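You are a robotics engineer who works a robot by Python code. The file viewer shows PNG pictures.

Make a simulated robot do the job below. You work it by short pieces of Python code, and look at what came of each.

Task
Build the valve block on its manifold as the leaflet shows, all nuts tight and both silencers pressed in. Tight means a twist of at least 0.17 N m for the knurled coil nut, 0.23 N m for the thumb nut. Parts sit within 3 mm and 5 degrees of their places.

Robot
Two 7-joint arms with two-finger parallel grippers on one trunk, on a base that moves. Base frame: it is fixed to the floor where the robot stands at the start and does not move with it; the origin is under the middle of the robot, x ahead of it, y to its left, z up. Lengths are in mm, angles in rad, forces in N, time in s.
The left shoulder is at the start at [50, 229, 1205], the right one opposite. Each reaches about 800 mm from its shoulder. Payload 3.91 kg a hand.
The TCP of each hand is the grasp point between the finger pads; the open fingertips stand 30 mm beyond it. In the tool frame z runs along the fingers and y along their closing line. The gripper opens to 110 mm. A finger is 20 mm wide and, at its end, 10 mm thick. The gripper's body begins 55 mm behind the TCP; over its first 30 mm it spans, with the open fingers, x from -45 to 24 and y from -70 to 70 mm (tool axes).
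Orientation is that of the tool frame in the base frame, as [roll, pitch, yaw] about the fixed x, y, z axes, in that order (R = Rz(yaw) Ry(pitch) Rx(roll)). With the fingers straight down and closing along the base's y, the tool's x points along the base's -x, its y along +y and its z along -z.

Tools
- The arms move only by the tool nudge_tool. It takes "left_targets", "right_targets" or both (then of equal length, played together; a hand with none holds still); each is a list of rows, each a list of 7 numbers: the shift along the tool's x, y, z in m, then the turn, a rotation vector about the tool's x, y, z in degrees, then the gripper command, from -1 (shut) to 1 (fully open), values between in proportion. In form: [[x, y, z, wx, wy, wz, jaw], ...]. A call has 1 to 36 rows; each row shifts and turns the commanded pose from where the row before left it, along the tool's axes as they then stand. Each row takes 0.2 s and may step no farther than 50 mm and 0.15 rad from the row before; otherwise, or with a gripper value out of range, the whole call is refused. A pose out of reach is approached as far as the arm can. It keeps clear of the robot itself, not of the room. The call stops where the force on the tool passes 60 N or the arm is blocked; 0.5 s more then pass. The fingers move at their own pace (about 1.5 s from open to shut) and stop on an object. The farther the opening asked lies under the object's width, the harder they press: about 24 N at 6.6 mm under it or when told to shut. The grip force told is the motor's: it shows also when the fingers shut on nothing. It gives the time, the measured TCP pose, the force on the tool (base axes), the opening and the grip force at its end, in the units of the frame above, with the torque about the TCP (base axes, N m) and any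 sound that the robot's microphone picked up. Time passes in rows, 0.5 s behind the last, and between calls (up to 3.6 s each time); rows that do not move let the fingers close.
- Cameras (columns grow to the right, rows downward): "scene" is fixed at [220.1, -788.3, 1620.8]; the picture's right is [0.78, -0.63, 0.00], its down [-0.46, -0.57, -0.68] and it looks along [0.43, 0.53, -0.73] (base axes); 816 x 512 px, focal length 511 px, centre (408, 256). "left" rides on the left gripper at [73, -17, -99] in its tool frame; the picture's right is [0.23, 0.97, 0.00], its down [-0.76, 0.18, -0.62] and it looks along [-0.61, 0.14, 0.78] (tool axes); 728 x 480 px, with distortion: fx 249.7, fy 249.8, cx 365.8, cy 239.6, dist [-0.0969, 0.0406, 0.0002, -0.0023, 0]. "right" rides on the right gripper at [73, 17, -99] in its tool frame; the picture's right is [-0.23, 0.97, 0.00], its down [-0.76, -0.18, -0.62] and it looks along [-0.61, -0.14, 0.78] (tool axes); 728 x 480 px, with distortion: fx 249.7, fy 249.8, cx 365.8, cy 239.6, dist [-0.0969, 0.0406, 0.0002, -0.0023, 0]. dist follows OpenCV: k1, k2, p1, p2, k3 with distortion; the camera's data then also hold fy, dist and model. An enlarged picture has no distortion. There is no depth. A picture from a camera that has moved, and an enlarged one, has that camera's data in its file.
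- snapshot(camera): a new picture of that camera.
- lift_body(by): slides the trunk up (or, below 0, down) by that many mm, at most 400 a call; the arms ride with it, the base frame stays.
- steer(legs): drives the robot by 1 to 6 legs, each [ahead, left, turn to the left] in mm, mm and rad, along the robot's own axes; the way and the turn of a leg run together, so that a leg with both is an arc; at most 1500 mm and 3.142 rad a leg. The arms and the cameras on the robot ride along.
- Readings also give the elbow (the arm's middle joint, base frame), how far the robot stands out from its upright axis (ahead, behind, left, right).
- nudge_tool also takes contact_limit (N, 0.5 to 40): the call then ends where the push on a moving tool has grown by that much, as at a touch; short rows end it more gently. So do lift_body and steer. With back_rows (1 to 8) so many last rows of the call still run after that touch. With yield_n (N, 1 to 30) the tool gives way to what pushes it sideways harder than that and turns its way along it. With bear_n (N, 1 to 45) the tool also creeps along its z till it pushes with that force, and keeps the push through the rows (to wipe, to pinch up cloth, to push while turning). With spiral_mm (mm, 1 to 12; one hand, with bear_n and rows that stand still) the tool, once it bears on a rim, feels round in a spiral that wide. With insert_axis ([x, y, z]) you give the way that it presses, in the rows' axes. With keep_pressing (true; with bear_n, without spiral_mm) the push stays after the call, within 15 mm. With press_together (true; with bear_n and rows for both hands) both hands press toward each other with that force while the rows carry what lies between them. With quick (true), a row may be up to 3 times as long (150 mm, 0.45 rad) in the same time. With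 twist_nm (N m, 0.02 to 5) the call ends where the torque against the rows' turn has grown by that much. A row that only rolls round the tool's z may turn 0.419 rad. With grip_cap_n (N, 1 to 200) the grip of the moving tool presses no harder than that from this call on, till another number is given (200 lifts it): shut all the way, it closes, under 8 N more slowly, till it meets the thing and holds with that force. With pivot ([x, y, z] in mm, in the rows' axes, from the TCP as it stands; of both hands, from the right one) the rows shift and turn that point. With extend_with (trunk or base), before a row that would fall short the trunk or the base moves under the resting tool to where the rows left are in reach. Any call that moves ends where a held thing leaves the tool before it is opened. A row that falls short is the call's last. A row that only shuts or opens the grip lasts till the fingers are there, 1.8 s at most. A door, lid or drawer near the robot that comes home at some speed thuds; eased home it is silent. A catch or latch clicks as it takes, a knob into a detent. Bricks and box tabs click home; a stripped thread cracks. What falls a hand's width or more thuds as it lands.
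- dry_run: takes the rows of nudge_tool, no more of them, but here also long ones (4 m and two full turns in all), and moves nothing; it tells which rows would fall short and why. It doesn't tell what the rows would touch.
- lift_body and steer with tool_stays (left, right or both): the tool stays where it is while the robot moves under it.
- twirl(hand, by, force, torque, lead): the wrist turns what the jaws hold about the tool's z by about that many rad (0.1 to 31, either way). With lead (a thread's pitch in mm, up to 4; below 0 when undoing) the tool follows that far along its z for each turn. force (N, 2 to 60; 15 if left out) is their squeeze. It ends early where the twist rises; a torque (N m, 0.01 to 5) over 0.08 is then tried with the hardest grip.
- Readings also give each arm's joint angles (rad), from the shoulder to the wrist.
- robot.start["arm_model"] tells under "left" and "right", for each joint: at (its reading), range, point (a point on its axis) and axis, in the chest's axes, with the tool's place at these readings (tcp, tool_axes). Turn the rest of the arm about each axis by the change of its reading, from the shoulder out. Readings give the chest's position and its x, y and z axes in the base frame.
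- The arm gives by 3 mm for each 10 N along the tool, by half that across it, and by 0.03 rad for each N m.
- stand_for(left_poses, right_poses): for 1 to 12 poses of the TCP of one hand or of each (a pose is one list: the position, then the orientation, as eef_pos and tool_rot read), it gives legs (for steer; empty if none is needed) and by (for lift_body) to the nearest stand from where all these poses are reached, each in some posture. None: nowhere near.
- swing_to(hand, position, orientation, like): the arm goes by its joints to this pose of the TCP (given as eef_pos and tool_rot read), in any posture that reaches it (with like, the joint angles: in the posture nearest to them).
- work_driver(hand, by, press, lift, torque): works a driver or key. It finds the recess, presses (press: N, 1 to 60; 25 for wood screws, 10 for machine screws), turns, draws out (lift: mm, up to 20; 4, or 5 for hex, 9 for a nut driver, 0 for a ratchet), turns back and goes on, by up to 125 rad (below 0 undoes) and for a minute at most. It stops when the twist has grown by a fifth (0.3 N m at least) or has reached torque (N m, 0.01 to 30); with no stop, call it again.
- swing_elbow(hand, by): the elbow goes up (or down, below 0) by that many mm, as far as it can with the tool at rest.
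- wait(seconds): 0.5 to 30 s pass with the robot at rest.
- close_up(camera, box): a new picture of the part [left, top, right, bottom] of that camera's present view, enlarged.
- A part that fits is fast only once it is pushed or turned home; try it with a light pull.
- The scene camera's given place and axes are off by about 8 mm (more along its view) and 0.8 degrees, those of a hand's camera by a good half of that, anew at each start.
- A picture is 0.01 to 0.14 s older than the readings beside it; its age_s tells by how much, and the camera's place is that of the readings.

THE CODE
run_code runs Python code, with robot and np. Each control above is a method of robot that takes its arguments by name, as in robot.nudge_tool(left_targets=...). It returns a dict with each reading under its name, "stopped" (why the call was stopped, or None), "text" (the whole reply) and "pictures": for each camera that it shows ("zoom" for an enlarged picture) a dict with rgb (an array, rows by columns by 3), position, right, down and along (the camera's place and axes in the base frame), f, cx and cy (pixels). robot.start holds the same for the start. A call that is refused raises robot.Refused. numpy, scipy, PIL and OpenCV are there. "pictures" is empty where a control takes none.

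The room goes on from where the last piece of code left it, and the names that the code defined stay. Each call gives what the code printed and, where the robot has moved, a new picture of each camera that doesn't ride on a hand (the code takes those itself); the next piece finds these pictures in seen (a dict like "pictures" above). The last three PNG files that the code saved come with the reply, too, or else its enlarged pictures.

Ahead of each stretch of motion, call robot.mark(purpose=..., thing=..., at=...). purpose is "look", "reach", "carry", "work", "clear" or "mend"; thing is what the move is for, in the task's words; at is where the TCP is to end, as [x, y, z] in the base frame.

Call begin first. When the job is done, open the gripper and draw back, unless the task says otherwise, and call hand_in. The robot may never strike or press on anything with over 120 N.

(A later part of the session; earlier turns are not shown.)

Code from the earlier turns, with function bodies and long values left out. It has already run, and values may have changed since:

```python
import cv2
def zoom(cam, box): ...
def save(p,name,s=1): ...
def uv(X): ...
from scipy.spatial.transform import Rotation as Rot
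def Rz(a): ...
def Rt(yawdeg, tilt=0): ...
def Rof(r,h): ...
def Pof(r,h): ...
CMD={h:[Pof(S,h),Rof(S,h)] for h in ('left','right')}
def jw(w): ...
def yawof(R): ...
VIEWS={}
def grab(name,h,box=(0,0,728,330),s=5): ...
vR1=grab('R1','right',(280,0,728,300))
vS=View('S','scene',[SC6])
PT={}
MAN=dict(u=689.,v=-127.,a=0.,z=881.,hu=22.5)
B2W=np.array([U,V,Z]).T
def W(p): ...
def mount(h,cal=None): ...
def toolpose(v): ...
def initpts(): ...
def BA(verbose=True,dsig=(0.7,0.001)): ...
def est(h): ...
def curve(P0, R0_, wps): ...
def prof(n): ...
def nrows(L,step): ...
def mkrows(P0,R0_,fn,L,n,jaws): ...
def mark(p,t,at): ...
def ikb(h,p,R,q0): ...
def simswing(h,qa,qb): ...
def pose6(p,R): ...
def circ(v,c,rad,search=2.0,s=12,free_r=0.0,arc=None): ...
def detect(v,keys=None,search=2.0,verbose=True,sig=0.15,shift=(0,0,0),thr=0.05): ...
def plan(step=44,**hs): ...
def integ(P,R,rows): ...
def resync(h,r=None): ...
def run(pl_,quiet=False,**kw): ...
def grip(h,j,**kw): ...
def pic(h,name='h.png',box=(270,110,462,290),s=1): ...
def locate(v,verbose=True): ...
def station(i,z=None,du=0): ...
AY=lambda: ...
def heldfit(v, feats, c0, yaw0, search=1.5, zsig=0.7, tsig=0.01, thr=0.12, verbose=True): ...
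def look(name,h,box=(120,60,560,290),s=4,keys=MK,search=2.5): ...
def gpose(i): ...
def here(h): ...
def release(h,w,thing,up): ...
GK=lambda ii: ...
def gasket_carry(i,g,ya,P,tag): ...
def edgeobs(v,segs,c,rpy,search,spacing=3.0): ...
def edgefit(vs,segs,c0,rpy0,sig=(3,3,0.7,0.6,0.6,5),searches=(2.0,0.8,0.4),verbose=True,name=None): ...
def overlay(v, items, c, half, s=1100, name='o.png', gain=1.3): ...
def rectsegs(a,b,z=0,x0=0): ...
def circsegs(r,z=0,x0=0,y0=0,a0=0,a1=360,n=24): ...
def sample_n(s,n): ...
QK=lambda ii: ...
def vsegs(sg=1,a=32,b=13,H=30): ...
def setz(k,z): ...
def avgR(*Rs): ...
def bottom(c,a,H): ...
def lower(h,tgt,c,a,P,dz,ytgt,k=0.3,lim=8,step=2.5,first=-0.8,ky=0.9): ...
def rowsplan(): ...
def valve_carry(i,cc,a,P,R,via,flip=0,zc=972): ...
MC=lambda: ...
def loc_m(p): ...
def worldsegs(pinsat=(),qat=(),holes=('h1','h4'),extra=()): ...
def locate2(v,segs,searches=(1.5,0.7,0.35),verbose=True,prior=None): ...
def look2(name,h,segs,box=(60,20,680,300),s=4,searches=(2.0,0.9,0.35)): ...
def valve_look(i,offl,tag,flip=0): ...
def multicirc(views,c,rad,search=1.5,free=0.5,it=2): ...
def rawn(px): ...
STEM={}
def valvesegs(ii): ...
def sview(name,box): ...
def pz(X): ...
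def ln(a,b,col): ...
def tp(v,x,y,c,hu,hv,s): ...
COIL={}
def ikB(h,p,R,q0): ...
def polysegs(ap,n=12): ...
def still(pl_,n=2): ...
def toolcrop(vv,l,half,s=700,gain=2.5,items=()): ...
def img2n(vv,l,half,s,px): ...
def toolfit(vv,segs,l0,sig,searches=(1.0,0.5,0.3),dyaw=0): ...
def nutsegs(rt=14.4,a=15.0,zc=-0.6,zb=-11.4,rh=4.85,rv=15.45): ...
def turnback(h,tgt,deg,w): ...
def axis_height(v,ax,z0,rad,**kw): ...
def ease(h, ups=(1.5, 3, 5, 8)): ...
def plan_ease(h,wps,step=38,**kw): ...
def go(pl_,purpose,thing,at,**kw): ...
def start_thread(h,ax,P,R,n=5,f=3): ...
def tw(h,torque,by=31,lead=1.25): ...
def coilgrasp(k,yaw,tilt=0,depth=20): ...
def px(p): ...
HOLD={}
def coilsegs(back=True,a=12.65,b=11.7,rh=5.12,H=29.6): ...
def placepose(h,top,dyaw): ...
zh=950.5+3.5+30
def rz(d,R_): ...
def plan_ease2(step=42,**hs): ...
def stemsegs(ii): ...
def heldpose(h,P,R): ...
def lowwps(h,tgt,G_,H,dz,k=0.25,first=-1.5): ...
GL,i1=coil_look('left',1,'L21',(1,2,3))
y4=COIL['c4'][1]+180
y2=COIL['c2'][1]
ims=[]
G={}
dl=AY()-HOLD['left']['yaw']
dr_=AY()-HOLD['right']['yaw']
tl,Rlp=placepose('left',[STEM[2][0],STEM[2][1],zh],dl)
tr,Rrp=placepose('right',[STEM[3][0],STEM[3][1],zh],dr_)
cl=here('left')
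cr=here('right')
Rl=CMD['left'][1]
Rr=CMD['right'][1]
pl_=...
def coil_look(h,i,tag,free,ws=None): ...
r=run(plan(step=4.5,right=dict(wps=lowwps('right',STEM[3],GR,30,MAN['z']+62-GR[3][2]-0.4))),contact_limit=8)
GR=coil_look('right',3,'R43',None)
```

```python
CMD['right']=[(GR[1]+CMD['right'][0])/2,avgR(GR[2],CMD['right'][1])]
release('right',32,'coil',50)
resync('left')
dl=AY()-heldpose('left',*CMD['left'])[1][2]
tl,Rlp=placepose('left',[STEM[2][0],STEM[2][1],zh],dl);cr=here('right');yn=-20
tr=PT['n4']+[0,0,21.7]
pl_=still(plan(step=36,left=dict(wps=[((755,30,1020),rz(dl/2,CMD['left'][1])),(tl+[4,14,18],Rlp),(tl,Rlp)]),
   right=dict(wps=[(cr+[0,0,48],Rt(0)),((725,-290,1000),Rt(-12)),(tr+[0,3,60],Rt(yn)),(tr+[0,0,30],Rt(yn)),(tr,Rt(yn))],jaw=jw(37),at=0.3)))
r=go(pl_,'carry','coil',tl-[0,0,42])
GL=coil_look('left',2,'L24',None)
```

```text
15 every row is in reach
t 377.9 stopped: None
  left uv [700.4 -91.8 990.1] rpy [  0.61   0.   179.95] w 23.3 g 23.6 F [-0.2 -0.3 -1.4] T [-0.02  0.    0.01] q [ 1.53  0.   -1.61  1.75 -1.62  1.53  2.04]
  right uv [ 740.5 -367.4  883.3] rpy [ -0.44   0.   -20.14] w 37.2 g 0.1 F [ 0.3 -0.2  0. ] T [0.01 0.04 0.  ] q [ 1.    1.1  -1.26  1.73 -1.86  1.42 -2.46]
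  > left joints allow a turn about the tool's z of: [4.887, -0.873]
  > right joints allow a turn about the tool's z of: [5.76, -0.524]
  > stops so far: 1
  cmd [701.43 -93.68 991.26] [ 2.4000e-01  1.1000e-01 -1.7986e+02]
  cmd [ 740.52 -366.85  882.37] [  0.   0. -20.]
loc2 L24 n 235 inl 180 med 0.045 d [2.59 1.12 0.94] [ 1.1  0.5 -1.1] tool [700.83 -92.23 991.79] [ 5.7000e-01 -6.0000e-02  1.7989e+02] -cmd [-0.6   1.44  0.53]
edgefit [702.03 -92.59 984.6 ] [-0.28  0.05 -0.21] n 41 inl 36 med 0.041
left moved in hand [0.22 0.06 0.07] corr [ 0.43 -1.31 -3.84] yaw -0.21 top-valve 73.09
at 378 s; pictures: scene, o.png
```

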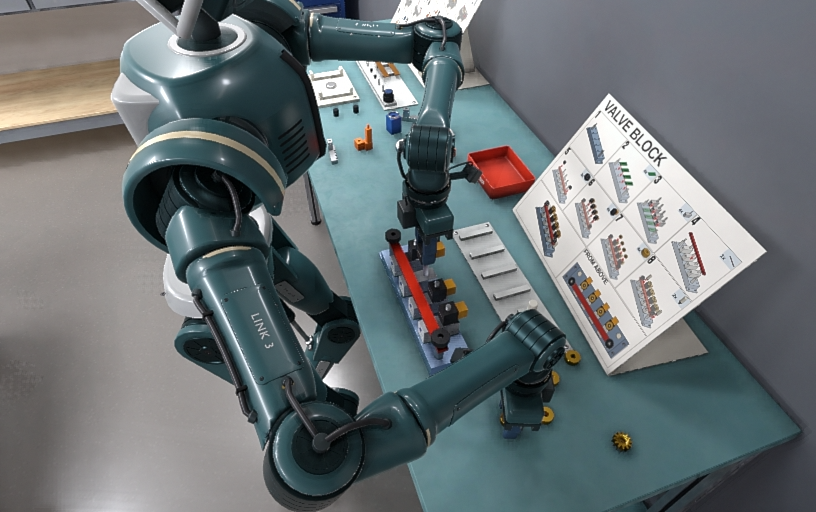

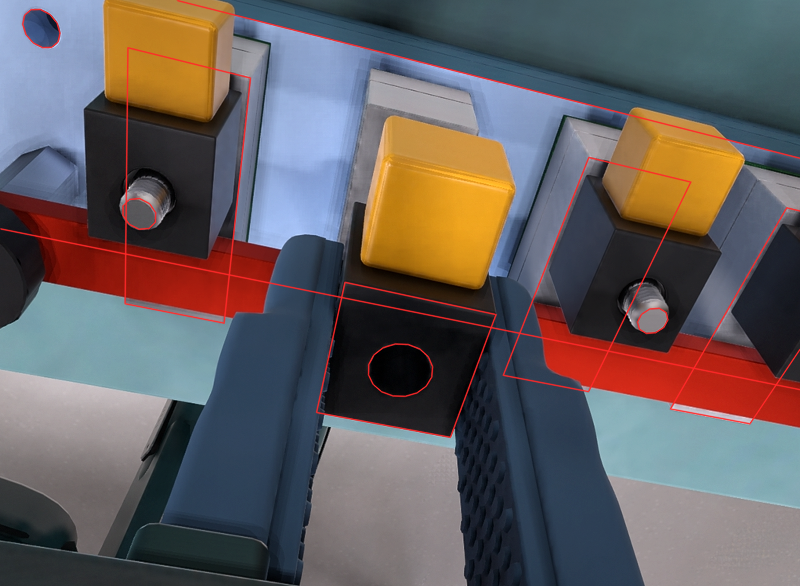

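```python
r=run(plan(step=4.5,left=dict(wps=lowwps('left',STEM[2],GL,30,MAN['z']+62-GL[3][2]-0.4,k=0.15))),contact_limit=8)
GL=coil_look('left',2,'L25',None)
CN=circsegs(12.0,0,a0=120,a1=230,n=12)+circsegs(4.85,0,a0=120,a1=240,n=6)+circsegs(4.35,-0.5,a0=-70,a1=70,n=6)+circsegs(12.0,0,a0=-65,a1=45,n=12)
v=grab('R44','right',(295,150,440,250),s=5);P,R=toolpose(v)
print(uv(P),uv(Pof(r,'right')),here('right'))
l0=Rz(-np.radians(yn))@(PT['n4']-uv(P));print(l0)
for rad in (12.0,4.85,4.35):
    res=circ(v,PT['n4'],rad,2.5);print(rad,res[1:],Rz(-np.radians(yn))@(res[0]-uv(P)))
nl,c,a=toolfit(v,CN,Rz(-np.radians(yn))@(res[0]-uv(P)),(3,3,2,.05,.05,.1),searches=(0.6,0.3,0.2))
overlay(v,[(CN,c,a)],c,(30,20),s=1000,name='n.png',gain=1.1);
```

```text
t 380.7 stopped: None
  left uv [700.8 -95.2 949.6] rpy [   0.26    0.23 -179.48] w 23.3 g 23.8 F [ 1.1 -0.8  1.2] T [-0.03 -0.01  0.02] q [ 1.46 -0.01 -1.68  1.72 -1.7   1.48  2.04]
  > left joints allow a turn about the tool's z of: [5.061, -1.047]
  > stops so far: 1
  cmd [701.76 -94.76 947.78] [ 2.4000e-01  1.1000e-01 -1.7953e+02]
loc2 L25 n 262 inl 203 med 0.056 d [0.63 0.33 0.4 ] [ 1.9 -1.5 -1.3] tool [701.14 -94.04 949.6 ] [ 5.0000e-02  1.7000e-01 -1.7963e+02] -cmd [-0.62  0.72  1.83]
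edgefit [702.39 -94.3  942.39] [ 0.24 -0.19  0.4 ] n 42 inl 29 med 0.049
left moved in hand [0.23 0.08 0.04] corr [-0.06  0.13 38.38] yaw 0.4 top-valve 30.87
[ 740.09541313 -366.37315326  884.18077639] [ 740.63796484 -367.33622886  883.7       ] [ 740.5177382  -366.84583998  882.36820989]
[  0.55852413  -0.29973654 -23.51256649]
12.0 (np.float64(12.164215445987724), 0.41457033622739564, 0.8980622922014481) [  1.83732138   0.21012304 -23.51256649]
4.85 (np.float64(4.866079028233261), 0.20715021582514592, 0.7002702124116142) [  1.86505922   0.13760284 -23.51256649]
4.35 (np.float64(4.39070260364342), 0.6638397972813358, 1.432939041580049) [  1.41269235   0.29596313 -23.51256649]
edgefit [ 741.06 -366.24  862.21] [ -0.    -0.   -20.15] n 36 inl 35 med 0.034
  in tool [  0.86   0.45 -21.97] rp [-0. -0.] dyaw 0.0
at 381 s; pictures: scene, o.png, n.png
```

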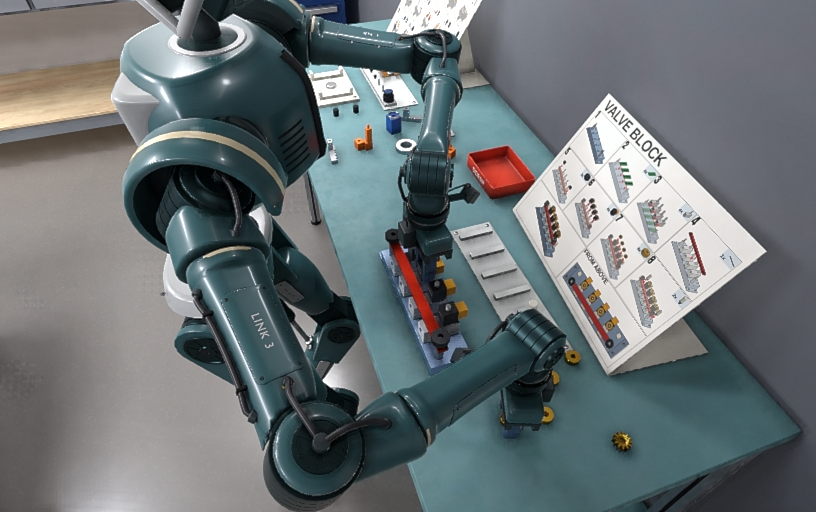

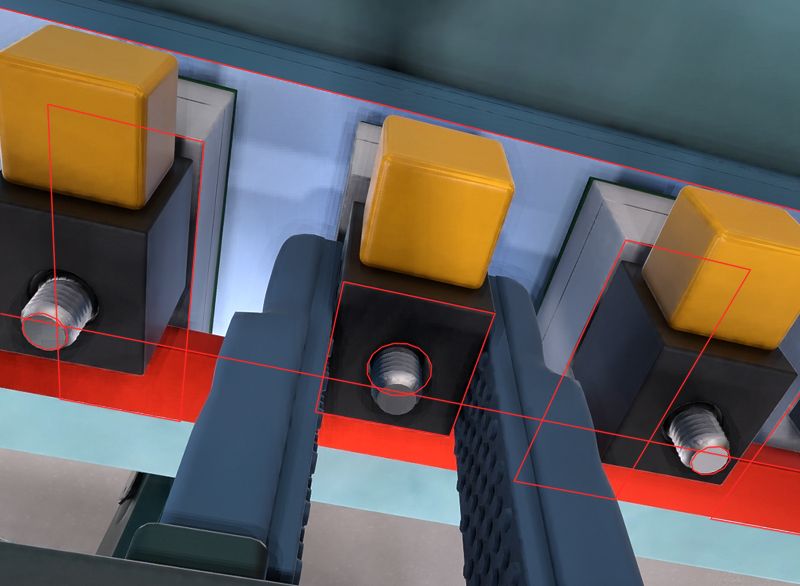

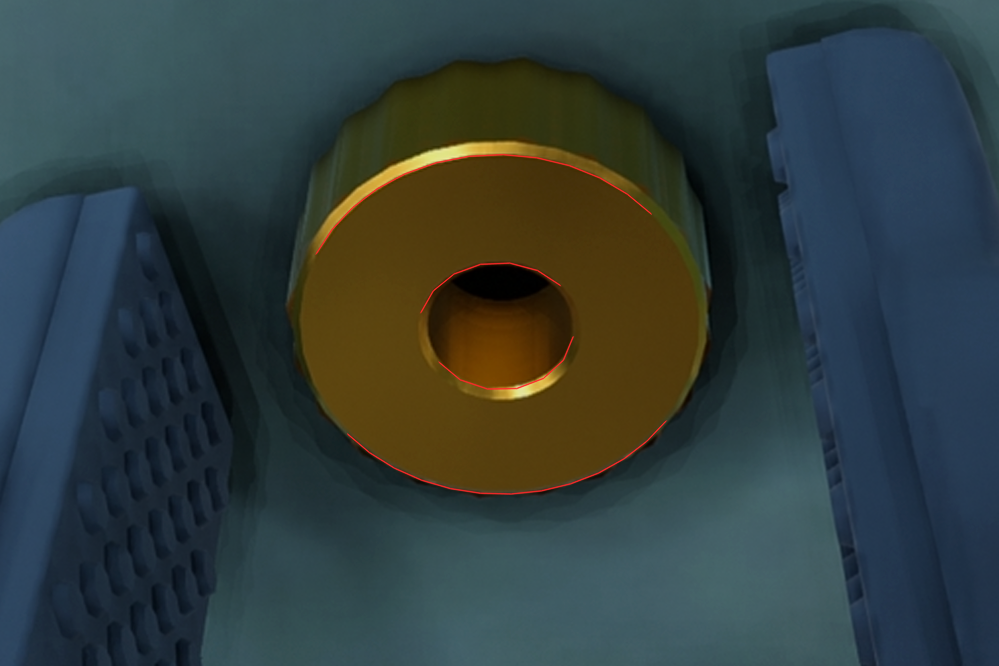

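```python
CMD['left']=[(GL[1]+CMD['left'][0])/2,avgR(GL[2],CMD['left'][1])]
release('left',32,'coil',50)
cl=here('left')
CMD['right'][1]=avgR(R,Rof(r,'right'))
tr=here('right')+Rz(np.radians(yn))@np.array([1.0,0.4,-0.5])
pl_=still(plan(step=40,left=dict(wps=[(cl+[0,0,52],Rt(180)),((770,90,1040),Rt(170)),((810,250,1070),Rt(150))]),right=dict(wps=[(tr,Rt(yn))])),1)
r=go(pl_,'clear','coil',(810,250,1070))
def nutmeas(tag,l0,sig=(3,3,1.0,.05,.05,.1),first=None):
    v=grab(tag,'right',(295,150,440,250),s=5);P,R=toolpose(v);y_=yawof(R)[2]
    if first:
        res=circ(v,uv(P)+Rz(np.radians(y_))@np.array(l0),12.0,first);l0=Rz(-np.radians(y_))@(res[0]-uv(P))
    nl,c,a=toolfit(v,CN,l0,sig,searches=(0.35,0.25,0.2))
    return v,P,R,nl,c,a
v,P,R,nl,c,a=nutmeas('R45',(0,0,-21.5),first=2.5)
print(uv(P))
overlay(v,[(CN,c,a)],c,(30,20),s=700,name='n.png',gain=1.1);
```

```text
15 every row is in reach
t 384.5 stopped: None
  left uv [ 808.8  251.8 1068.7] rpy [2.6000e-01 6.0000e-02 1.4987e+02] w 32.3 g 0.1 F [-0.2  0.5  0.6] T [-0.    0.01 -0.01] q [ 1.62  1.25 -1.42  2.28 -1.43  1.7   0.8 ]
  right uv [ 741.6 -369.   882.8] rpy [  0.26   0.   -20.03] w 37.2 g 0.0 F [-0.1 -0.6  0.1] T [-0.01 -0.   -0.02] q [ 1.02  1.1  -1.28  1.72 -1.84  1.4  -2.47]
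  > left joints allow a turn about the tool's z of: [3.665, -2.094]
  > right joints allow a turn about the tool's z of: [5.585, -0.524]
  > stops so far: 1
  cmd [ 810.  250. 1070.] [  0.   0. 150.]
  cmd [ 741.59 -366.81  881.87] [  0.   0. -20.]
edgefit [ 741.12 -365.92  861.16] [  0.     0.   -20.12] n 35 inl 33 med 0.033
  in tool [ -1.06   0.73 -21.85] rp [0. 0.] dyaw 0.0
[ 741.8655003  -366.9696374   883.01667358]
at 385 s; pictures: scene, n.png
```

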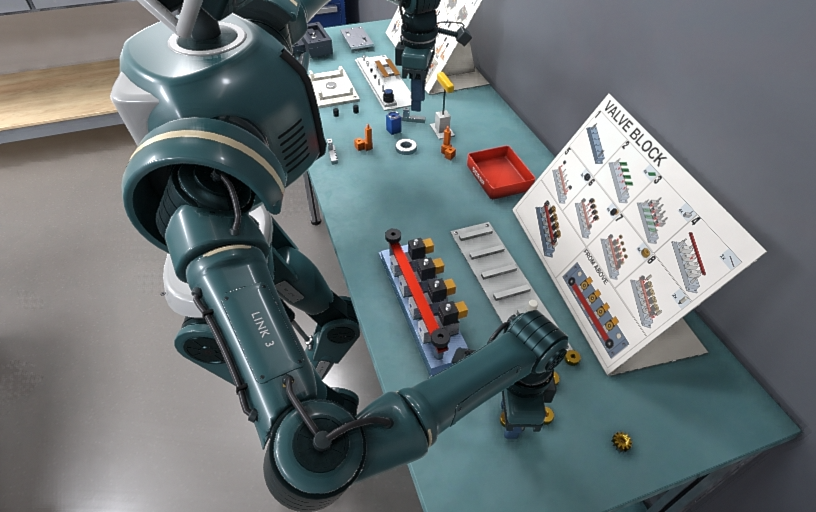

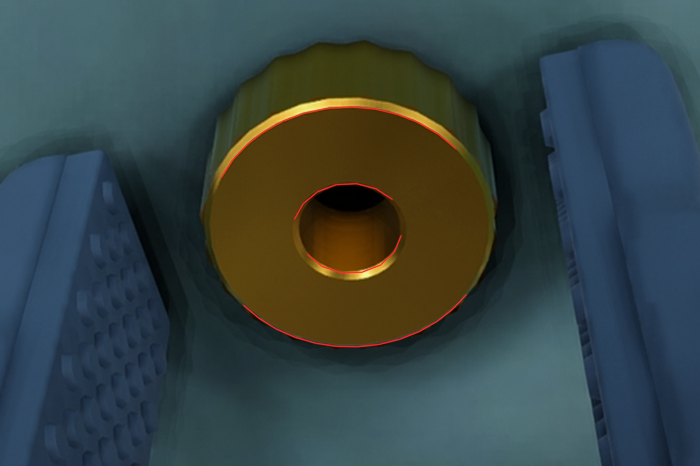

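```python
vs_=sview('S5',(370,220,506,345))
CT={}
for i in (1,2,3,4):
    c_,a_=edgefit(vs_,rectsegs(12.65,11.7,0,1.0),(STEM[i][0],STEM[i][1],941.5),(0,0,AY()),sig=(.3,.3,2,.02,.02,5),searches=(1.2,0.6));CT[i]=(c_,a_[2])
def nut_grip(dx,tag):
    mark('reach','coil nut',here('right'))
    r=run({'right_targets':[[float(-dx/1000),0,0,0,0,0,jw(33)],[0,0,0,0,0,0,-1]]},grip_cap_n=200,quiet=True);print('w',r['right_width'],r['right_grip_force'])
    v,P,R,nl,c,a=nutmeas(tag,(0,-0.15,-21.8),first=2.0)
    CMD['right']=[(P+Pof(r,'right')+2*CMD['right'][0])/4,avgR(R,Rof(r,'right'))]
    return nl
def coilworld(skip=(),nuts=()):
    ex=valvesegs((1,2,3,4))
    ex=[s_ for s_ in ex]
    for i in (1,2,3,4):
        if i in skip: continue
        if i not in nuts: ex+=stemsegs([i])
    return worldsegs(extra=ex)
def nut_carry(i,nl,yp,via,tag,nuts=()):
    Rg=CMD['right'][1];yg=yawof(Rg)[2];Rp=rz(yp-yg,Rg)
    t=np.array([STEM[i][0],STEM[i][1],950.5+2.5+11.5])-Rz(np.radians(yp))@nl;c0=here('right')
    wps=[(c0+[0,0,60],Rg)]+[(p,rz((yp-yg)*f,Rg)) for p,f in via]+[(t+[3,-8,20],Rp),(t,Rp)]
    r=go(still(plan_ease('right',wps,step=40)),'carry','coil nut',t-[0,0,7])
    ws=coilworld((i,),nuts)
    v,P,R=look2(tag,'right',ws,box=(40,10,700,300))
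    vb=grab(tag+'b','right',(295,150,440,250),s=5);vb.d=v.d.copy()
    y_=yawof(R)[2];res=circ(vb,uv(P)+Rz(np.radians(y_))@nl,12.0,2.0);l0=Rz(-np.radians(y_))@(res[0]-uv(P));print('shift seen',(l0-nl).round(2),res[1:])
    nl2,c,a=toolfit(vb,CN,l0,(3,3,2,.05,.05,.1),searches=(0.35,0.25,0.2))
    print('corr',(STEM[i]-c).round(2))
    overlay(v,[(CN,c,a),(ws,MC(),(0,0,AY()))],c+[0,0,-20],(75,50),s=900,gain=1.2)
    return v,P,R,c,a,nl2
nl=nut_grip(-0.6,'R46')
v,P,R,c,a,nl=nut_carry(4,nl,20,[((725,-290,1005),0.5)],'R47')
```

```text
edgefit [702.16 -42.78 942.6 ] [ 0.  -0.   0.5] n 30 inl 22 med 0.094
edgefit [702.11 -94.16 941.7 ] [ 0.   -0.    0.44] n 29 inl 17 med 0.121
edgefit [ 702.52 -146.61  942.88] [ 0.   -0.    0.26] n 30 inl 22 med 0.102
edgefit [ 702.05 -198.06  943.16] [ 0.   -0.    0.48] n 29 inl 20 med 0.106
w 23.3 24.1
edgefit [ 739.99 -366.4   861.47] [ -0.     0.   -20.06] n 31 inl 31 med 0.036
  in tool [ -0.08  -0.1  -21.87] rp [-0.  0.] dyaw 0.0
17 every row is in reach
t 389.0 stopped: None
  right uv [ 702.3 -197.8  986.6] rpy [-0.03 -0.11 19.86] w 23.5 g 24.3 F [ 0.3 -0.1  0.3] T [-0.02 -0.02  0.04] q [ 1.18  0.93 -1.23  2.21 -1.75  1.72 -2.54]
  > right joints allow a turn about the tool's z of: [5.585, -0.349]
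  > stops so far: 1
  cmd [ 702.3  -197.69  986.37] [ 0.16 -0.04 20.  ]
loc2 R47 n 310 inl 240 med 0.057 d [-0.03 -0.26 -0.5 ] [0.3 1.  0.2] tool [ 701.83 -198.09  985.97] [ 0.12 -0.08 19.9 ] -cmd [-0.47 -0.41 -0.4 ]
shift seen [-0.01 -0.03  0.  ] (np.float64(12.001654524721658), 0.35453715703780314, 0.8269608570753184)
edgefit [ 702.39 -198.16  962.93] [-0.   0.  19.9] n 33 inl 31 med 0.002
  in tool [  0.5   -0.25 -23.04] rp [-0.  0.] dyaw -0.0
corr [ -0.14   0.35 -12.44]
at 389 s; pictures: scene, o.png
```

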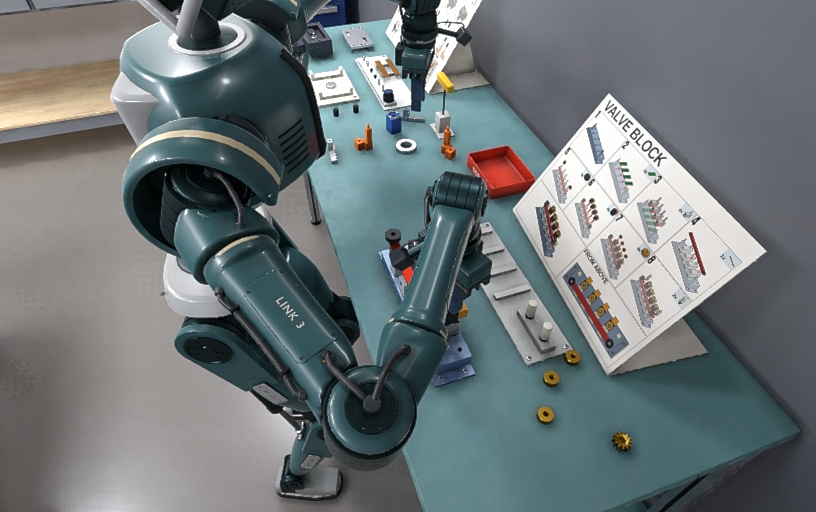

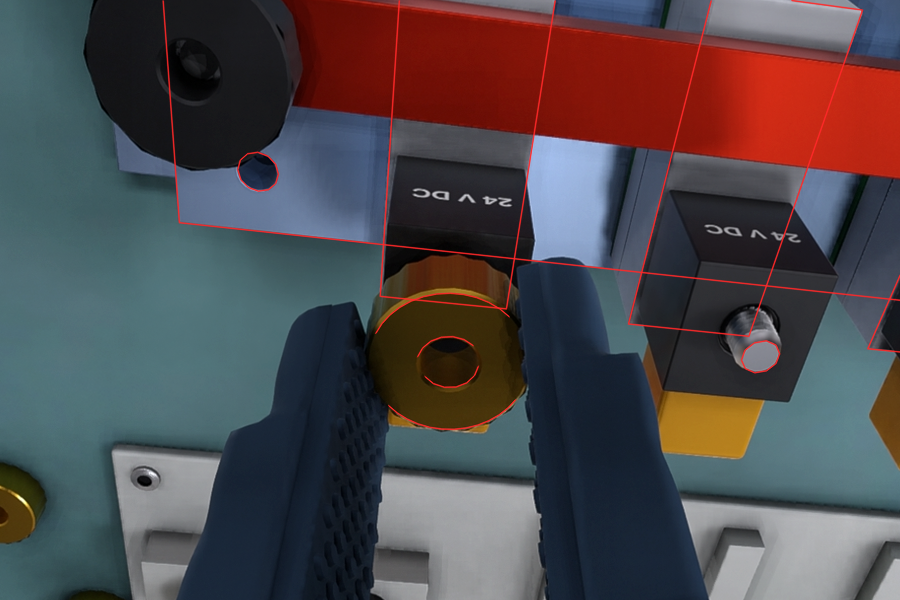

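```python
nl=np.array([0.1,-0.15,-22.2]);c=uv(P)+Rz(np.radians(yawof(R)[2]))@nl
r=lower('right',STEM[4],c,[0,0,0],P,-11,0,k=0.25,lim=4,step=2.0,first=-0.6)
ws=coilworld((4,))
v,P,R=look2('R48','right',ws,box=(40,10,700,300))
print('tool-stem',(uv(P)-STEM[4]).round(2),'nut top',uv(P)[2]+nl[2])
if r['stopped'] and uv(P)[2]+nl[2]<960.5:
    mark('work','coil nut',uv(P)-[0,0,5])
    r=start_thread('right',STEM[4],P,R,n=8)
    v,P,R=look2('R49','right',ws,box=(40,10,700,300))
    print('tool-stem',(uv(P)-STEM[4]).round(2),'nut top',uv(P)[2]+nl[2])
overlay(v,[(ws,MC(),(0,0,AY()))],STEM[4]+[0,0,-10],(70,50),s=800,gain=1.3);
```

```text
shift [0.16 0.29]
t 391.1 stopped: stopped in row 8 (right hand): the force on the tool changed by as much as was asked; the commanded pose now lies on the row's line, as far along as the tool got
  right uv [ 701.2 -197.8  980.2] rpy [-0.03 -0.11 19.86] w 23.5 g 24.6 F [ 0.6 -0.3  1.2] T [ 0.02 -0.    0.  ] q [ 1.17  0.93 -1.24  2.21 -1.76  1.71 -2.54]
  > right joints allow a turn about the tool's z of: [5.585, -0.349]
  > stops so far: 1
  > stopped in row 8 (right hand): the force on the tool changed by as much as was asked; the commanded pose now lies on the row's line, as far along as the tool got
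  cmd [ 701.86 -197.29  979.79] [-0.05 -0.12 19.9 ]
loc2 R48 n 309 inl 217 med 0.057 d [-0.38 -1.19  0.76] [ 2.   0.5 -1. ] tool [ 702.06 -197.92  980.06] [ 0.05 -0.1  19.87] -cmd [ 0.2  -0.64  0.27]
tool-stem [-0.19 -0.12 29.57] nut top 957.8640865361292
t 393.5 stopped: None
  right uv [ 701.3 -197.7  979.3] rpy [ 9.0000e-02 -1.1000e-01 -1.6011e+02] w 23.5 g 23.7 F [-0.3 -0.   1.2] T [ 0.04 -0.02 -0.04] q [ 0.99  0.88 -1.04  2.21 -1.83  1.83  0.57]
  > right joints allow a turn about the tool's z of: [2.443, -3.491]
  > stops so far: 1
loc2 R49 n 282 inl 215 med 0.05 d [-0.31 -0.37 -0.26] [-1.6 -0.6  0.5] tool [ 702.15 -198.14  979.22] [ 9.0000e-02 -9.0000e-02 -1.5994e+02] -cmd [ 0.3  -0.85 -0.57]
tool-stem [-0.1  -0.33 28.73] nut top 957.0232887951125
at 393 s; pictures: scene, o.png
```

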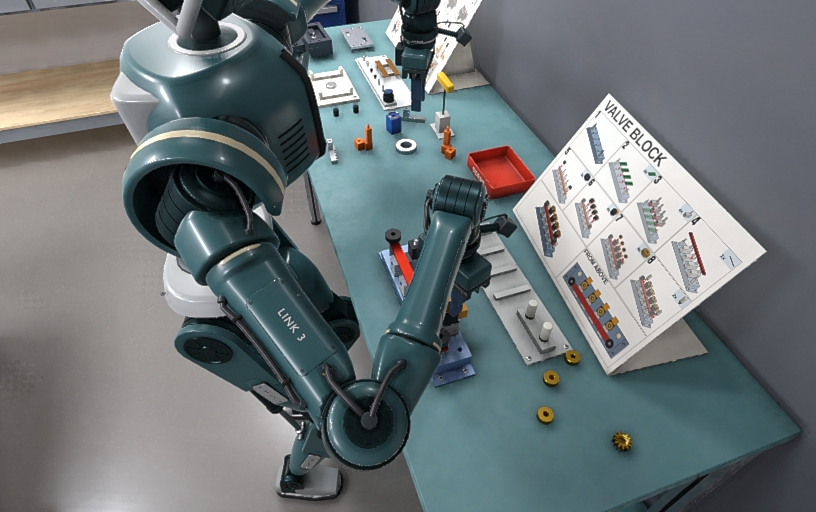

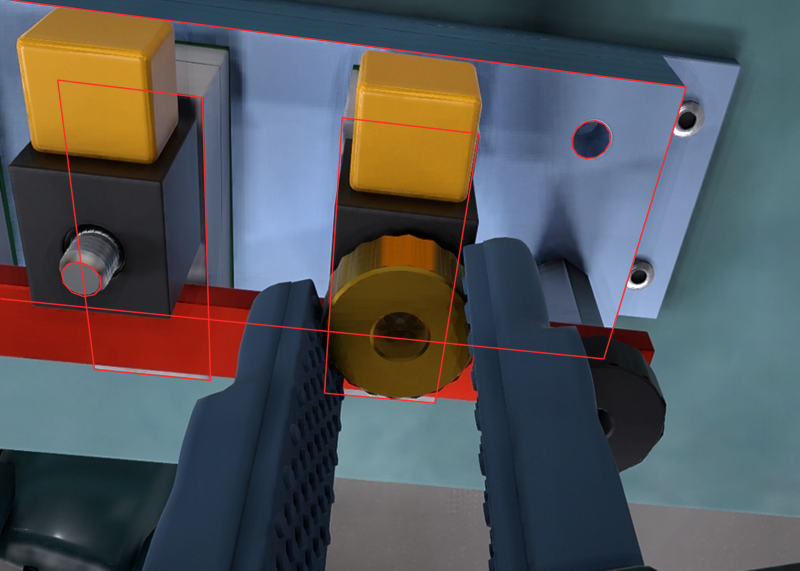

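```python
def conn_check(tag):
    vs_=sview(tag,(370,220,506,345));im=vs_.top((712,-120,937),45,110,6)
    for i in (1,2,3,4):
        for s_ in (-10,10):
            q=[STEM[i]+Rz(MAN['a'])@np.array([x,s_,0]) for x in (14,32)];q=[(int((-120+110-p[1])*6),int((712+45-p[0])*6)) for p in q];cv2.line(im,q[0],q[1],(255,0,0),1)
    save(im,'conn.png')
r=tw('right',0.25)
v,P,R=look2('R50','right',ws,box=(40,0,700,300))
print('tool-stem',(uv(P)-STEM[4]).round(2),axis_height(v,STEM[4],953,12.0),axis_height(v,STEM[4],953,4.85))
overlay(v,[(ws,MC(),(0,0,AY()))],STEM[4]+[0,0,-10],(70,50),s=800,gain=1.3);
```

```text
t 459.9 stopped: None
  right uv [ 702.2 -198.5  974.9] rpy [-0.95 -0.86 79.22] w 37.7 g 0.1 F [ 0.2  1.  -0.7] T [ 0.    0.02 -0.01] q [ 0.8   0.81 -0.83  2.22 -1.93  1.94  2.62]
  > stops so far: 1
  > fingers rolled: 20.944
  > strokes: 8
loc2 R50 n 234 inl 167 med 0.083 d [-0.15  0.32 -0.45] [-1.   2.3  1.9] tool [ 701.27 -198.28  974.89] [-0.94 -0.66 79.34] -cmd [-0.68  0.2  -0.32]
tool-stem [-0.98 -0.48 24.4 ] (np.float64(952.17), array([-0.02,  0.01]), np.float64(12.05), 0.46) (np.float64(952.13), array([-0.01,  0.  ]), np.float64(4.87), 0.9)
at 460 s; pictures: scene, o.png
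```

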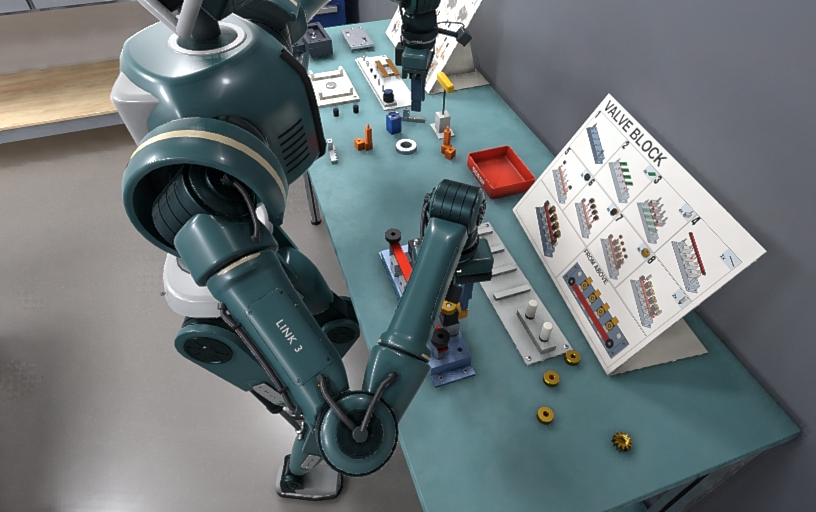

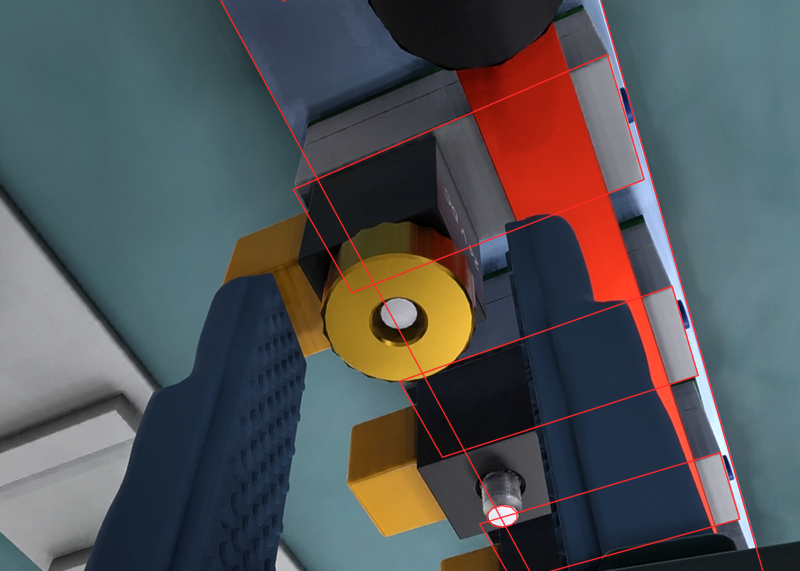

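```python
ims=[]
for vv in (v,VIEWS['R49'],VIEWS['L25']):
    im=np.clip(vv.top((712,-172,936.5),35,50,7)*1.3,0,255).astype(np.uint8)
    for i in (3,4):
        q=[STEM[i]+Rz(MAN['a'])@np.array([x,s_,0]) for x,s_ in ((14,10),(32,10),(32,-10),(14,-10))];q=np.array([(int((-172+50-p[1])*7),int((712+35-p[0])*7)) for p in q]);cv2.polylines(im,[q],True,(255,0,0),1)
    ims.append(im)
save(np.vstack(ims),'conn.png')
```

```text
at 460 s; pictures: conn.png
```

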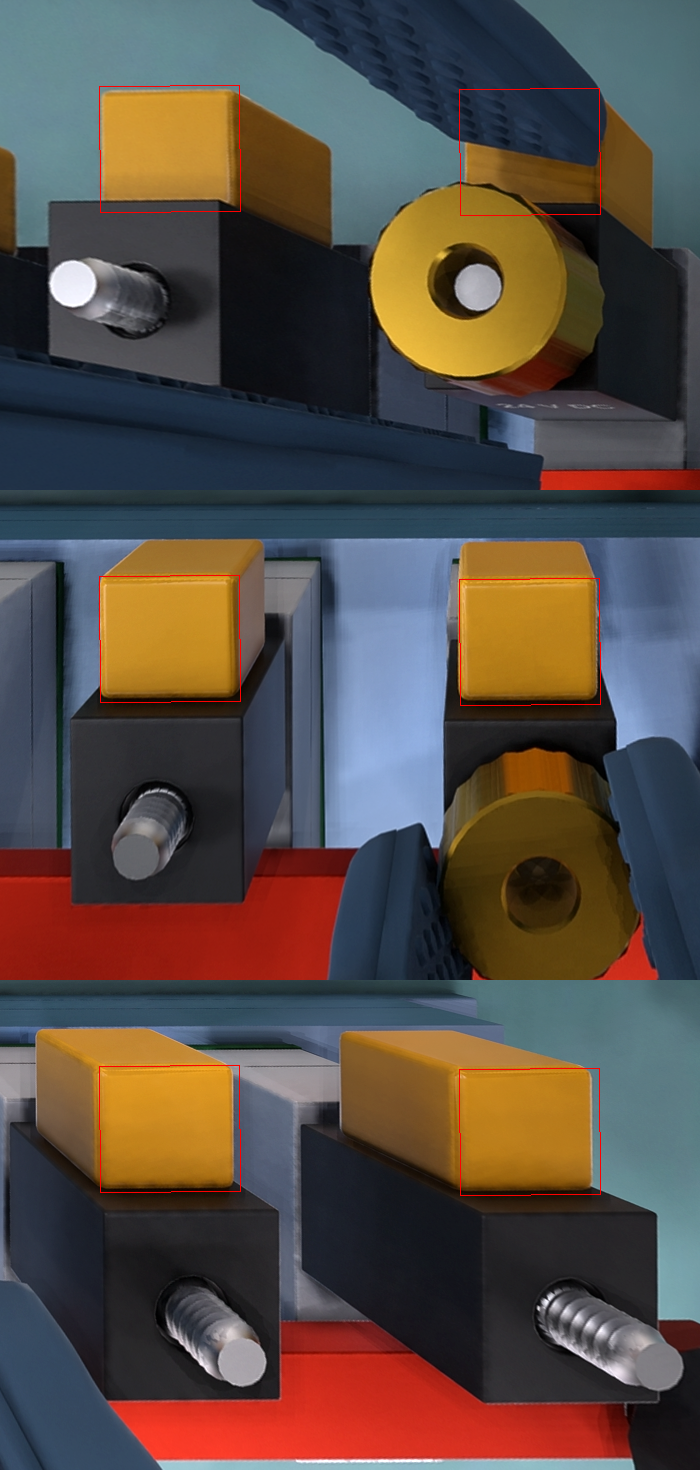

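```python
def conn_img(vv,i0,i1,name='conn.png'):
    vc=(STEM[i0][1]+STEM[i1][1])/2;hv=abs(STEM[i0][1]-STEM[i1][1])/2+26
    im=np.clip(vv.top((710,vc,936.5),35,hv,7)*1.3,0,255).astype(np.uint8)
    for i in range(i0,i1+1):
        q=[STEM[i]+Rz(MAN['a'])@np.array([x,s_,0]) for x,s_ in ((14,10),(32,10),(32,-10),(14,-10))];q=np.array([((vc+hv-p[1])*7,(710+35-p[0])*7) for p in q]);cv2.polylines(im,[np.round(q*16).astype(np.int32)],True,(255,0,0),1,cv2.LINE_AA,4)
    save(im,name,1.3)
r=tw('right',0.25,by=10)
v,P,R=look2('R51','right',ws,box=(40,0,700,300))
print('tool-stem',(uv(P)-STEM[4]).round(2),axis_height(v,STEM[4],952.3,12.0),axis_height(v,STEM[4],952.3,4.85))
conn_img(v,3,4)
```

```text
t 508.0 stopped: None
  right uv [ 702.4 -198.6  974.7] rpy [ 9.0000e-02  6.9000e-01 -1.3416e+02] w 36.8 g 0.1 F [ 0.1 -0.5 -0.7] T [ 0.   -0.01  0.  ] q [ 0.98  0.89 -1.04  2.21 -1.84  1.81  0.11]
  > stops so far: 1
  > fingers rolled: 10.001
  > strokes: 5
loc2 R51 n 169 inl 82 med 0.165 d [ 0.48 -1.72 -1.07] [ 3.4 -0.8  5.9] tool [ 701.64 -199.36  974.97] [-7.0000e-02  8.6000e-01 -1.3378e+02] -cmd [-0.05 -1.26 -0.46]
tool-stem [-0.61 -1.56 24.47] (np.float64(954.18), array([ 0.34, -0.56]), np.float64(11.85), 0.61) (np.float64(954.28), array([ 0.41, -0.67]), np.float64(4.67), 0.35)
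at 508 s; pictures: scene, conn.png
```

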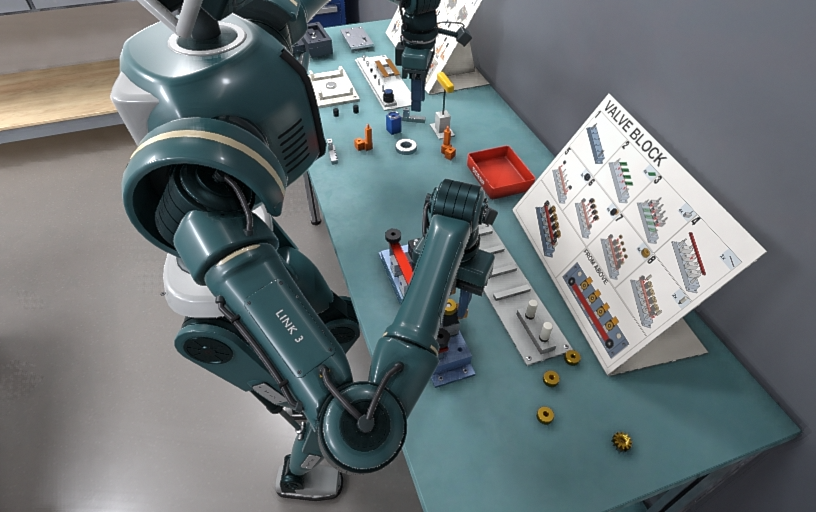

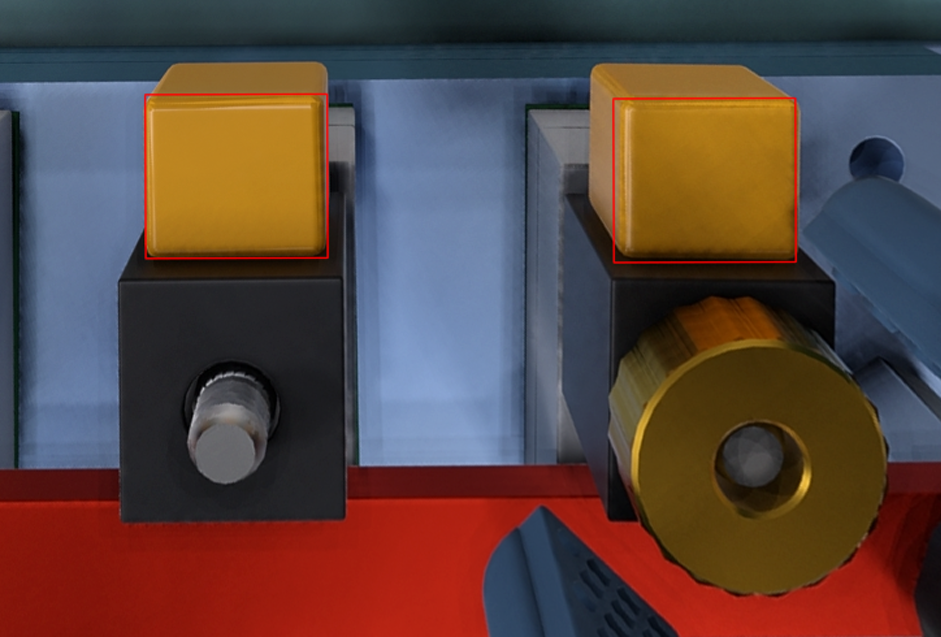

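```python
def nut_over_stem(vv,i,z0=952.5):
    s_=circ(vv,STEM[i],2.96,2.0);ax=s_[0]
    return axis_height(vv,ax,z0,12.0),axis_height(vv,ax,z0,4.85),(ax-STEM[i]).round(2),round(s_[1],2),round(s_[2],2)
print(nut_over_stem(VIEWS['R50'],4));print(nut_over_stem(v,4))
print(r['text'])
ims=[np.clip(vv.top(STEM[4]+[0,0,2],16,16,20)*1.3,0,255).astype(np.uint8) for vv in (VIEWS['R50'],v)]
save(np.hstack(ims),'n.png')
save(zoom('scene',[420,285,490,335]),'sz.png')
```

```text
((np.float64(953.13), array([-0.,  0.]), np.float64(11.95), 0.45), (np.float64(953.1), array([ 0.01, -0.  ]), np.float64(4.84), 0.9), array([-0.3 , -0.56,  0.  ]), np.float64(3.01), 2.79)
((np.float64(953.03), array([ 0.01, -0.02]), np.float64(11.97), 0.58), (np.float64(953.1), array([ 0.08, -0.13]), np.float64(4.72), 0.31), array([-0.28, -0.92,  0.  ]), np.float64(2.99), 0.69)
time: 508.0
left_eef_pos: [846.3, -34.3, 1068.5]
left_tool_rot: [3.139, -0.001, -0.868]
left_ft_force: [0.9, -0.1, -0.6]
left_mean force: [-0.02, -0.14, -0.14]
left_wrist_torque: [0.01, 0.0, 0.01]
left_width: 32.3
left_grip_force: 0.1
left_joint angles: [1.618, 1.248, -1.419, 2.283, -1.429, 1.703, 0.803]
left_elbow: [857.4, 264.0, 1214.0]
right_eef_pos: [595.1, -422.7, 974.7]
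right_tool_rot: [3.14, -0.012, 0.458]
right_ft_force: [-0.1, -0.5, -0.7]
right_mean force: [0.17, -0.18, 0.19]
right_wrist_torque: [0.0, -0.01, 0.0]
right_width: 36.8
right_grip_force: 0.1
right_joint angles: [0.976, 0.89, -1.042, 2.213, -1.841, 1.806, 0.106]
right_elbow: [334.4, -561.5, 1098.1]
trunk travel left (down, up): [-426.0, 77.0]
robot x, y, heading: [421.0, -58.6, -0.625]
stands out: [434.0, 295.0, 579.0, 528.0]
chest position: [419.5, -57.1, 1206.8]
chest axes: [[0.8114, -0.5845, 0.0], [0.5845, 0.8114, 0.0], [0.0, 0.0, 1.0]]
stops so far: 1
fingers rolled: 10.001
strokes: 5
at 508 s; pictures: n.png, sz.png
```

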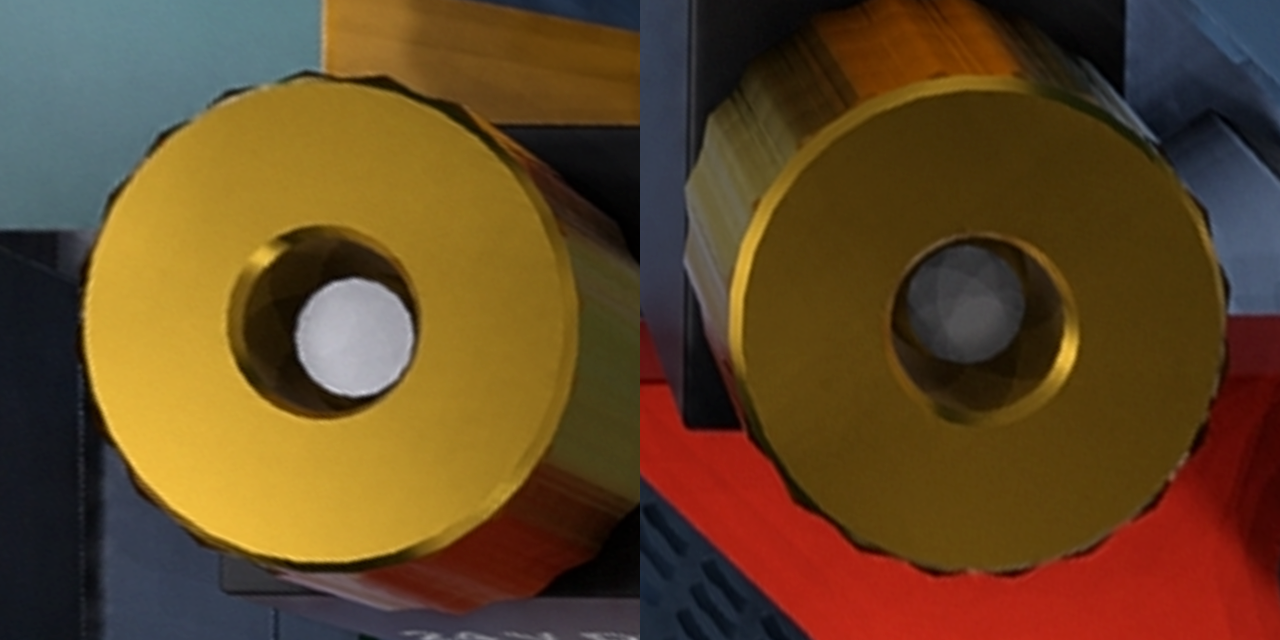

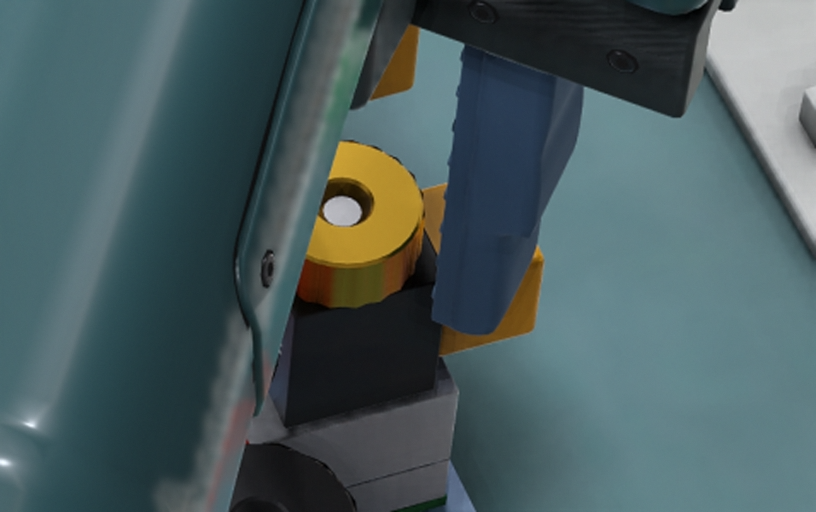

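```python
mark('work','coil nut',uv(P))
r=run({'right_targets':[[0,0,0,0,0,0,-1]]*3},grip_cap_n=200)
r=run({'right_targets':[[0,0,0,0,0,0.5,-1]]*30},twist_nm=0.22)
print([l for l in r['text'].split('\n') if 'torque' in l or 'force' in l])
```

```text
t 509.4 stopped: None
  right uv [ 702.3 -198.6  974.7] rpy [ 9.0000e-02  6.9000e-01 -1.3416e+02] w 23.7 g 23.9 F [0.7 0.8 0.1] T [ 0.03  0.01 -0.01] q [ 0.98  0.89 -1.04  2.21 -1.84  1.81  0.11]
  > right joints allow a turn about the tool's z of: [2.967, -3.142]
  > stops so far: 1
  cmd [ 701.69 -198.1   975.42] [ 9.0000e-02  7.1000e-01 -1.3414e+02]
t 515.2 stopped: stopped in row 17 (right hand): the torque grew by the amount asked; the commanded pose is now the measured one
  right uv [ 702.2 -198.6  974.7] rpy [-3.0000e-02  8.6000e-01 -1.4161e+02] w 23.5 g 24.0 F [ 0.7 -0.1  1.2] T [ 0.01 -0.02  0.01] q [ 1.    0.9  -1.07  2.22 -1.83  1.78  0.24]
  > right joints allow a turn about the tool's z of: [2.793, -3.142]
  > stops so far: 1
  > stopped in row 17 (right hand): the torque grew by the amount asked; the commanded pose is now the measured one
  cmd [ 701.4  -198.42  974.97] [-1.1000e-01  8.3000e-01 -1.4156e+02]
['left_ft_force: [-0.1, 0.7, -0.1]', 'left_wrist_torque: [0.04, 0.01, 0.03]', 'left_grip_force: 0.0', 'right_ft_force: [0.6, -0.3, 1.2]', 'right_wrist_torque: [0.0, -0.02, 0.01]', 'right_grip_force: 24.0', 'stopped in row 17 (right hand): the torque grew by the amount asked; the commanded pose is now the measured one']
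at 515 s; pictures: scene
```

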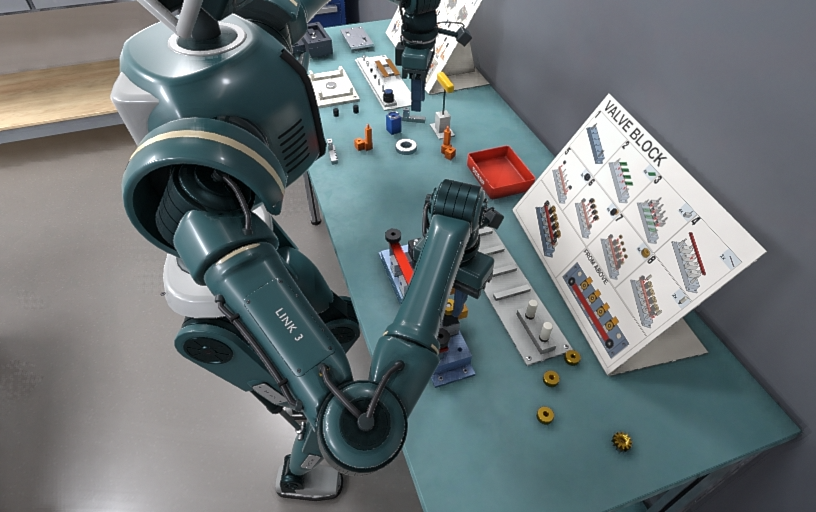

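```python
def Tz(r,h='right'): return float(r[h+'_wrist_torque'][2])
r=run({'right_targets':[[0,0,0,0,0,0.5,-1]]*3+[[0,0,0,0,0,0,-1]]*2})
print([l for l in r['text'].split('\n') if 'right' in l and ('torque' in l or 'force' in l)])
```

```text
t 516.3 stopped: None
  right uv [ 702.3 -198.6  974.7] rpy [-9.0000e-02  8.0000e-01 -1.4275e+02] w 23.5 g 23.9 F [-0.2 -1.3  0.5] T [-0.02  0.02  0.22] q [ 1.    0.9  -1.07  2.22 -1.83  1.78  0.26]
  > right joints allow a turn about the tool's z of: [2.793, -3.316]
  > stops so far: 1
  cmd [ 701.4  -198.42  974.97] [-1.3000e-01  8.3000e-01 -1.4306e+02]
['right_ft_force: [-0.6, -1.2, 0.5]', 'right_mean force: [0.06, -0.32, 0.33]', 'right_wrist_torque: [-0.01, 0.03, 0.22]', 'right_grip_force: 23.9']
at 516 s; pictures: scene
```

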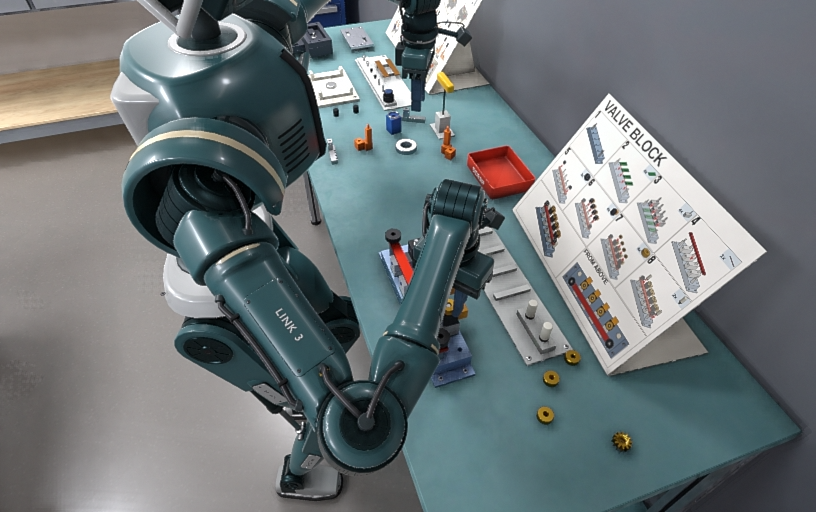

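```python
import inspect
mark('work','coil nut',here('right'))
r=run({'right_targets':[[0,0,0,0,0,0.5,-1]]*2+[[0,0,0,0,0,0,-1]]*3})
print(r['text'])
v=sview('S6',(330,150,560,330)) if False else None
```

```text
t 517.4 stopped: None
  right uv [ 702.3 -198.5  974.7] rpy [-9.0000e-02  8.0000e-01 -1.4367e+02] w 23.5 g 24.3 F [ 0.7 -0.5  0.6] T [ 0.02 -0.02  0.2 ] q [ 1.    0.9  -1.07  2.22 -1.83  1.78  0.28]
  > right joints allow a turn about the tool's z of: [2.793, -3.316]
  > stops so far: 1
  cmd [ 701.4  -198.42  974.97] [-1.4000e-01  8.3000e-01 -1.4406e+02]
time: 517.4
left_eef_pos: [846.4, -34.3, 1068.5]
left_tool_rot: [3.139, -0.001, -0.868]
left_ft_force: [0.0, 0.2, -0.3]
left_mean force: [0.06, -0.14, 0.02]
left_wrist_torque: [0.02, -0.01, -0.01]
left_width: 32.3
left_grip_force: 0.1
left_joint angles: [1.618, 1.248, -1.419, 2.283, -1.429, 1.705, 0.803]
left_elbow: [857.4, 264.0, 1214.0]
right_eef_pos: [595.0, -422.6, 974.7]
right_tool_rot: [-3.14, -0.014, 0.292]
right_ft_force: [0.5, -0.7, 0.6]
right_mean force: [0.07, 0.1, 0.18]
right_wrist_torque: [0.01, -0.03, 0.2]
right_width: 23.5
right_grip_force: 24.3
right_joint angles: [1.0, 0.901, -1.07, 2.215, -1.833, 1.785, 0.279]
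right_elbow: [333.5, -565.7, 1101.2]
right joints allow a turn about the tool's z of: [2.793, -3.316]
trunk travel left (down, up): [-426.0, 77.0]
robot x, y, heading: [421.0, -58.6, -0.625]
stands out: [439.0, 295.0, 579.0, 529.0]
chest position: [419.5, -57.2, 1206.6]
chest axes: [[0.8114, -0.5845, 0.0], [0.5845, 0.8114, 0.0], [0.0, 0.0, 1.0]]
stops so far: 1
at 517 s; pictures: scene
```

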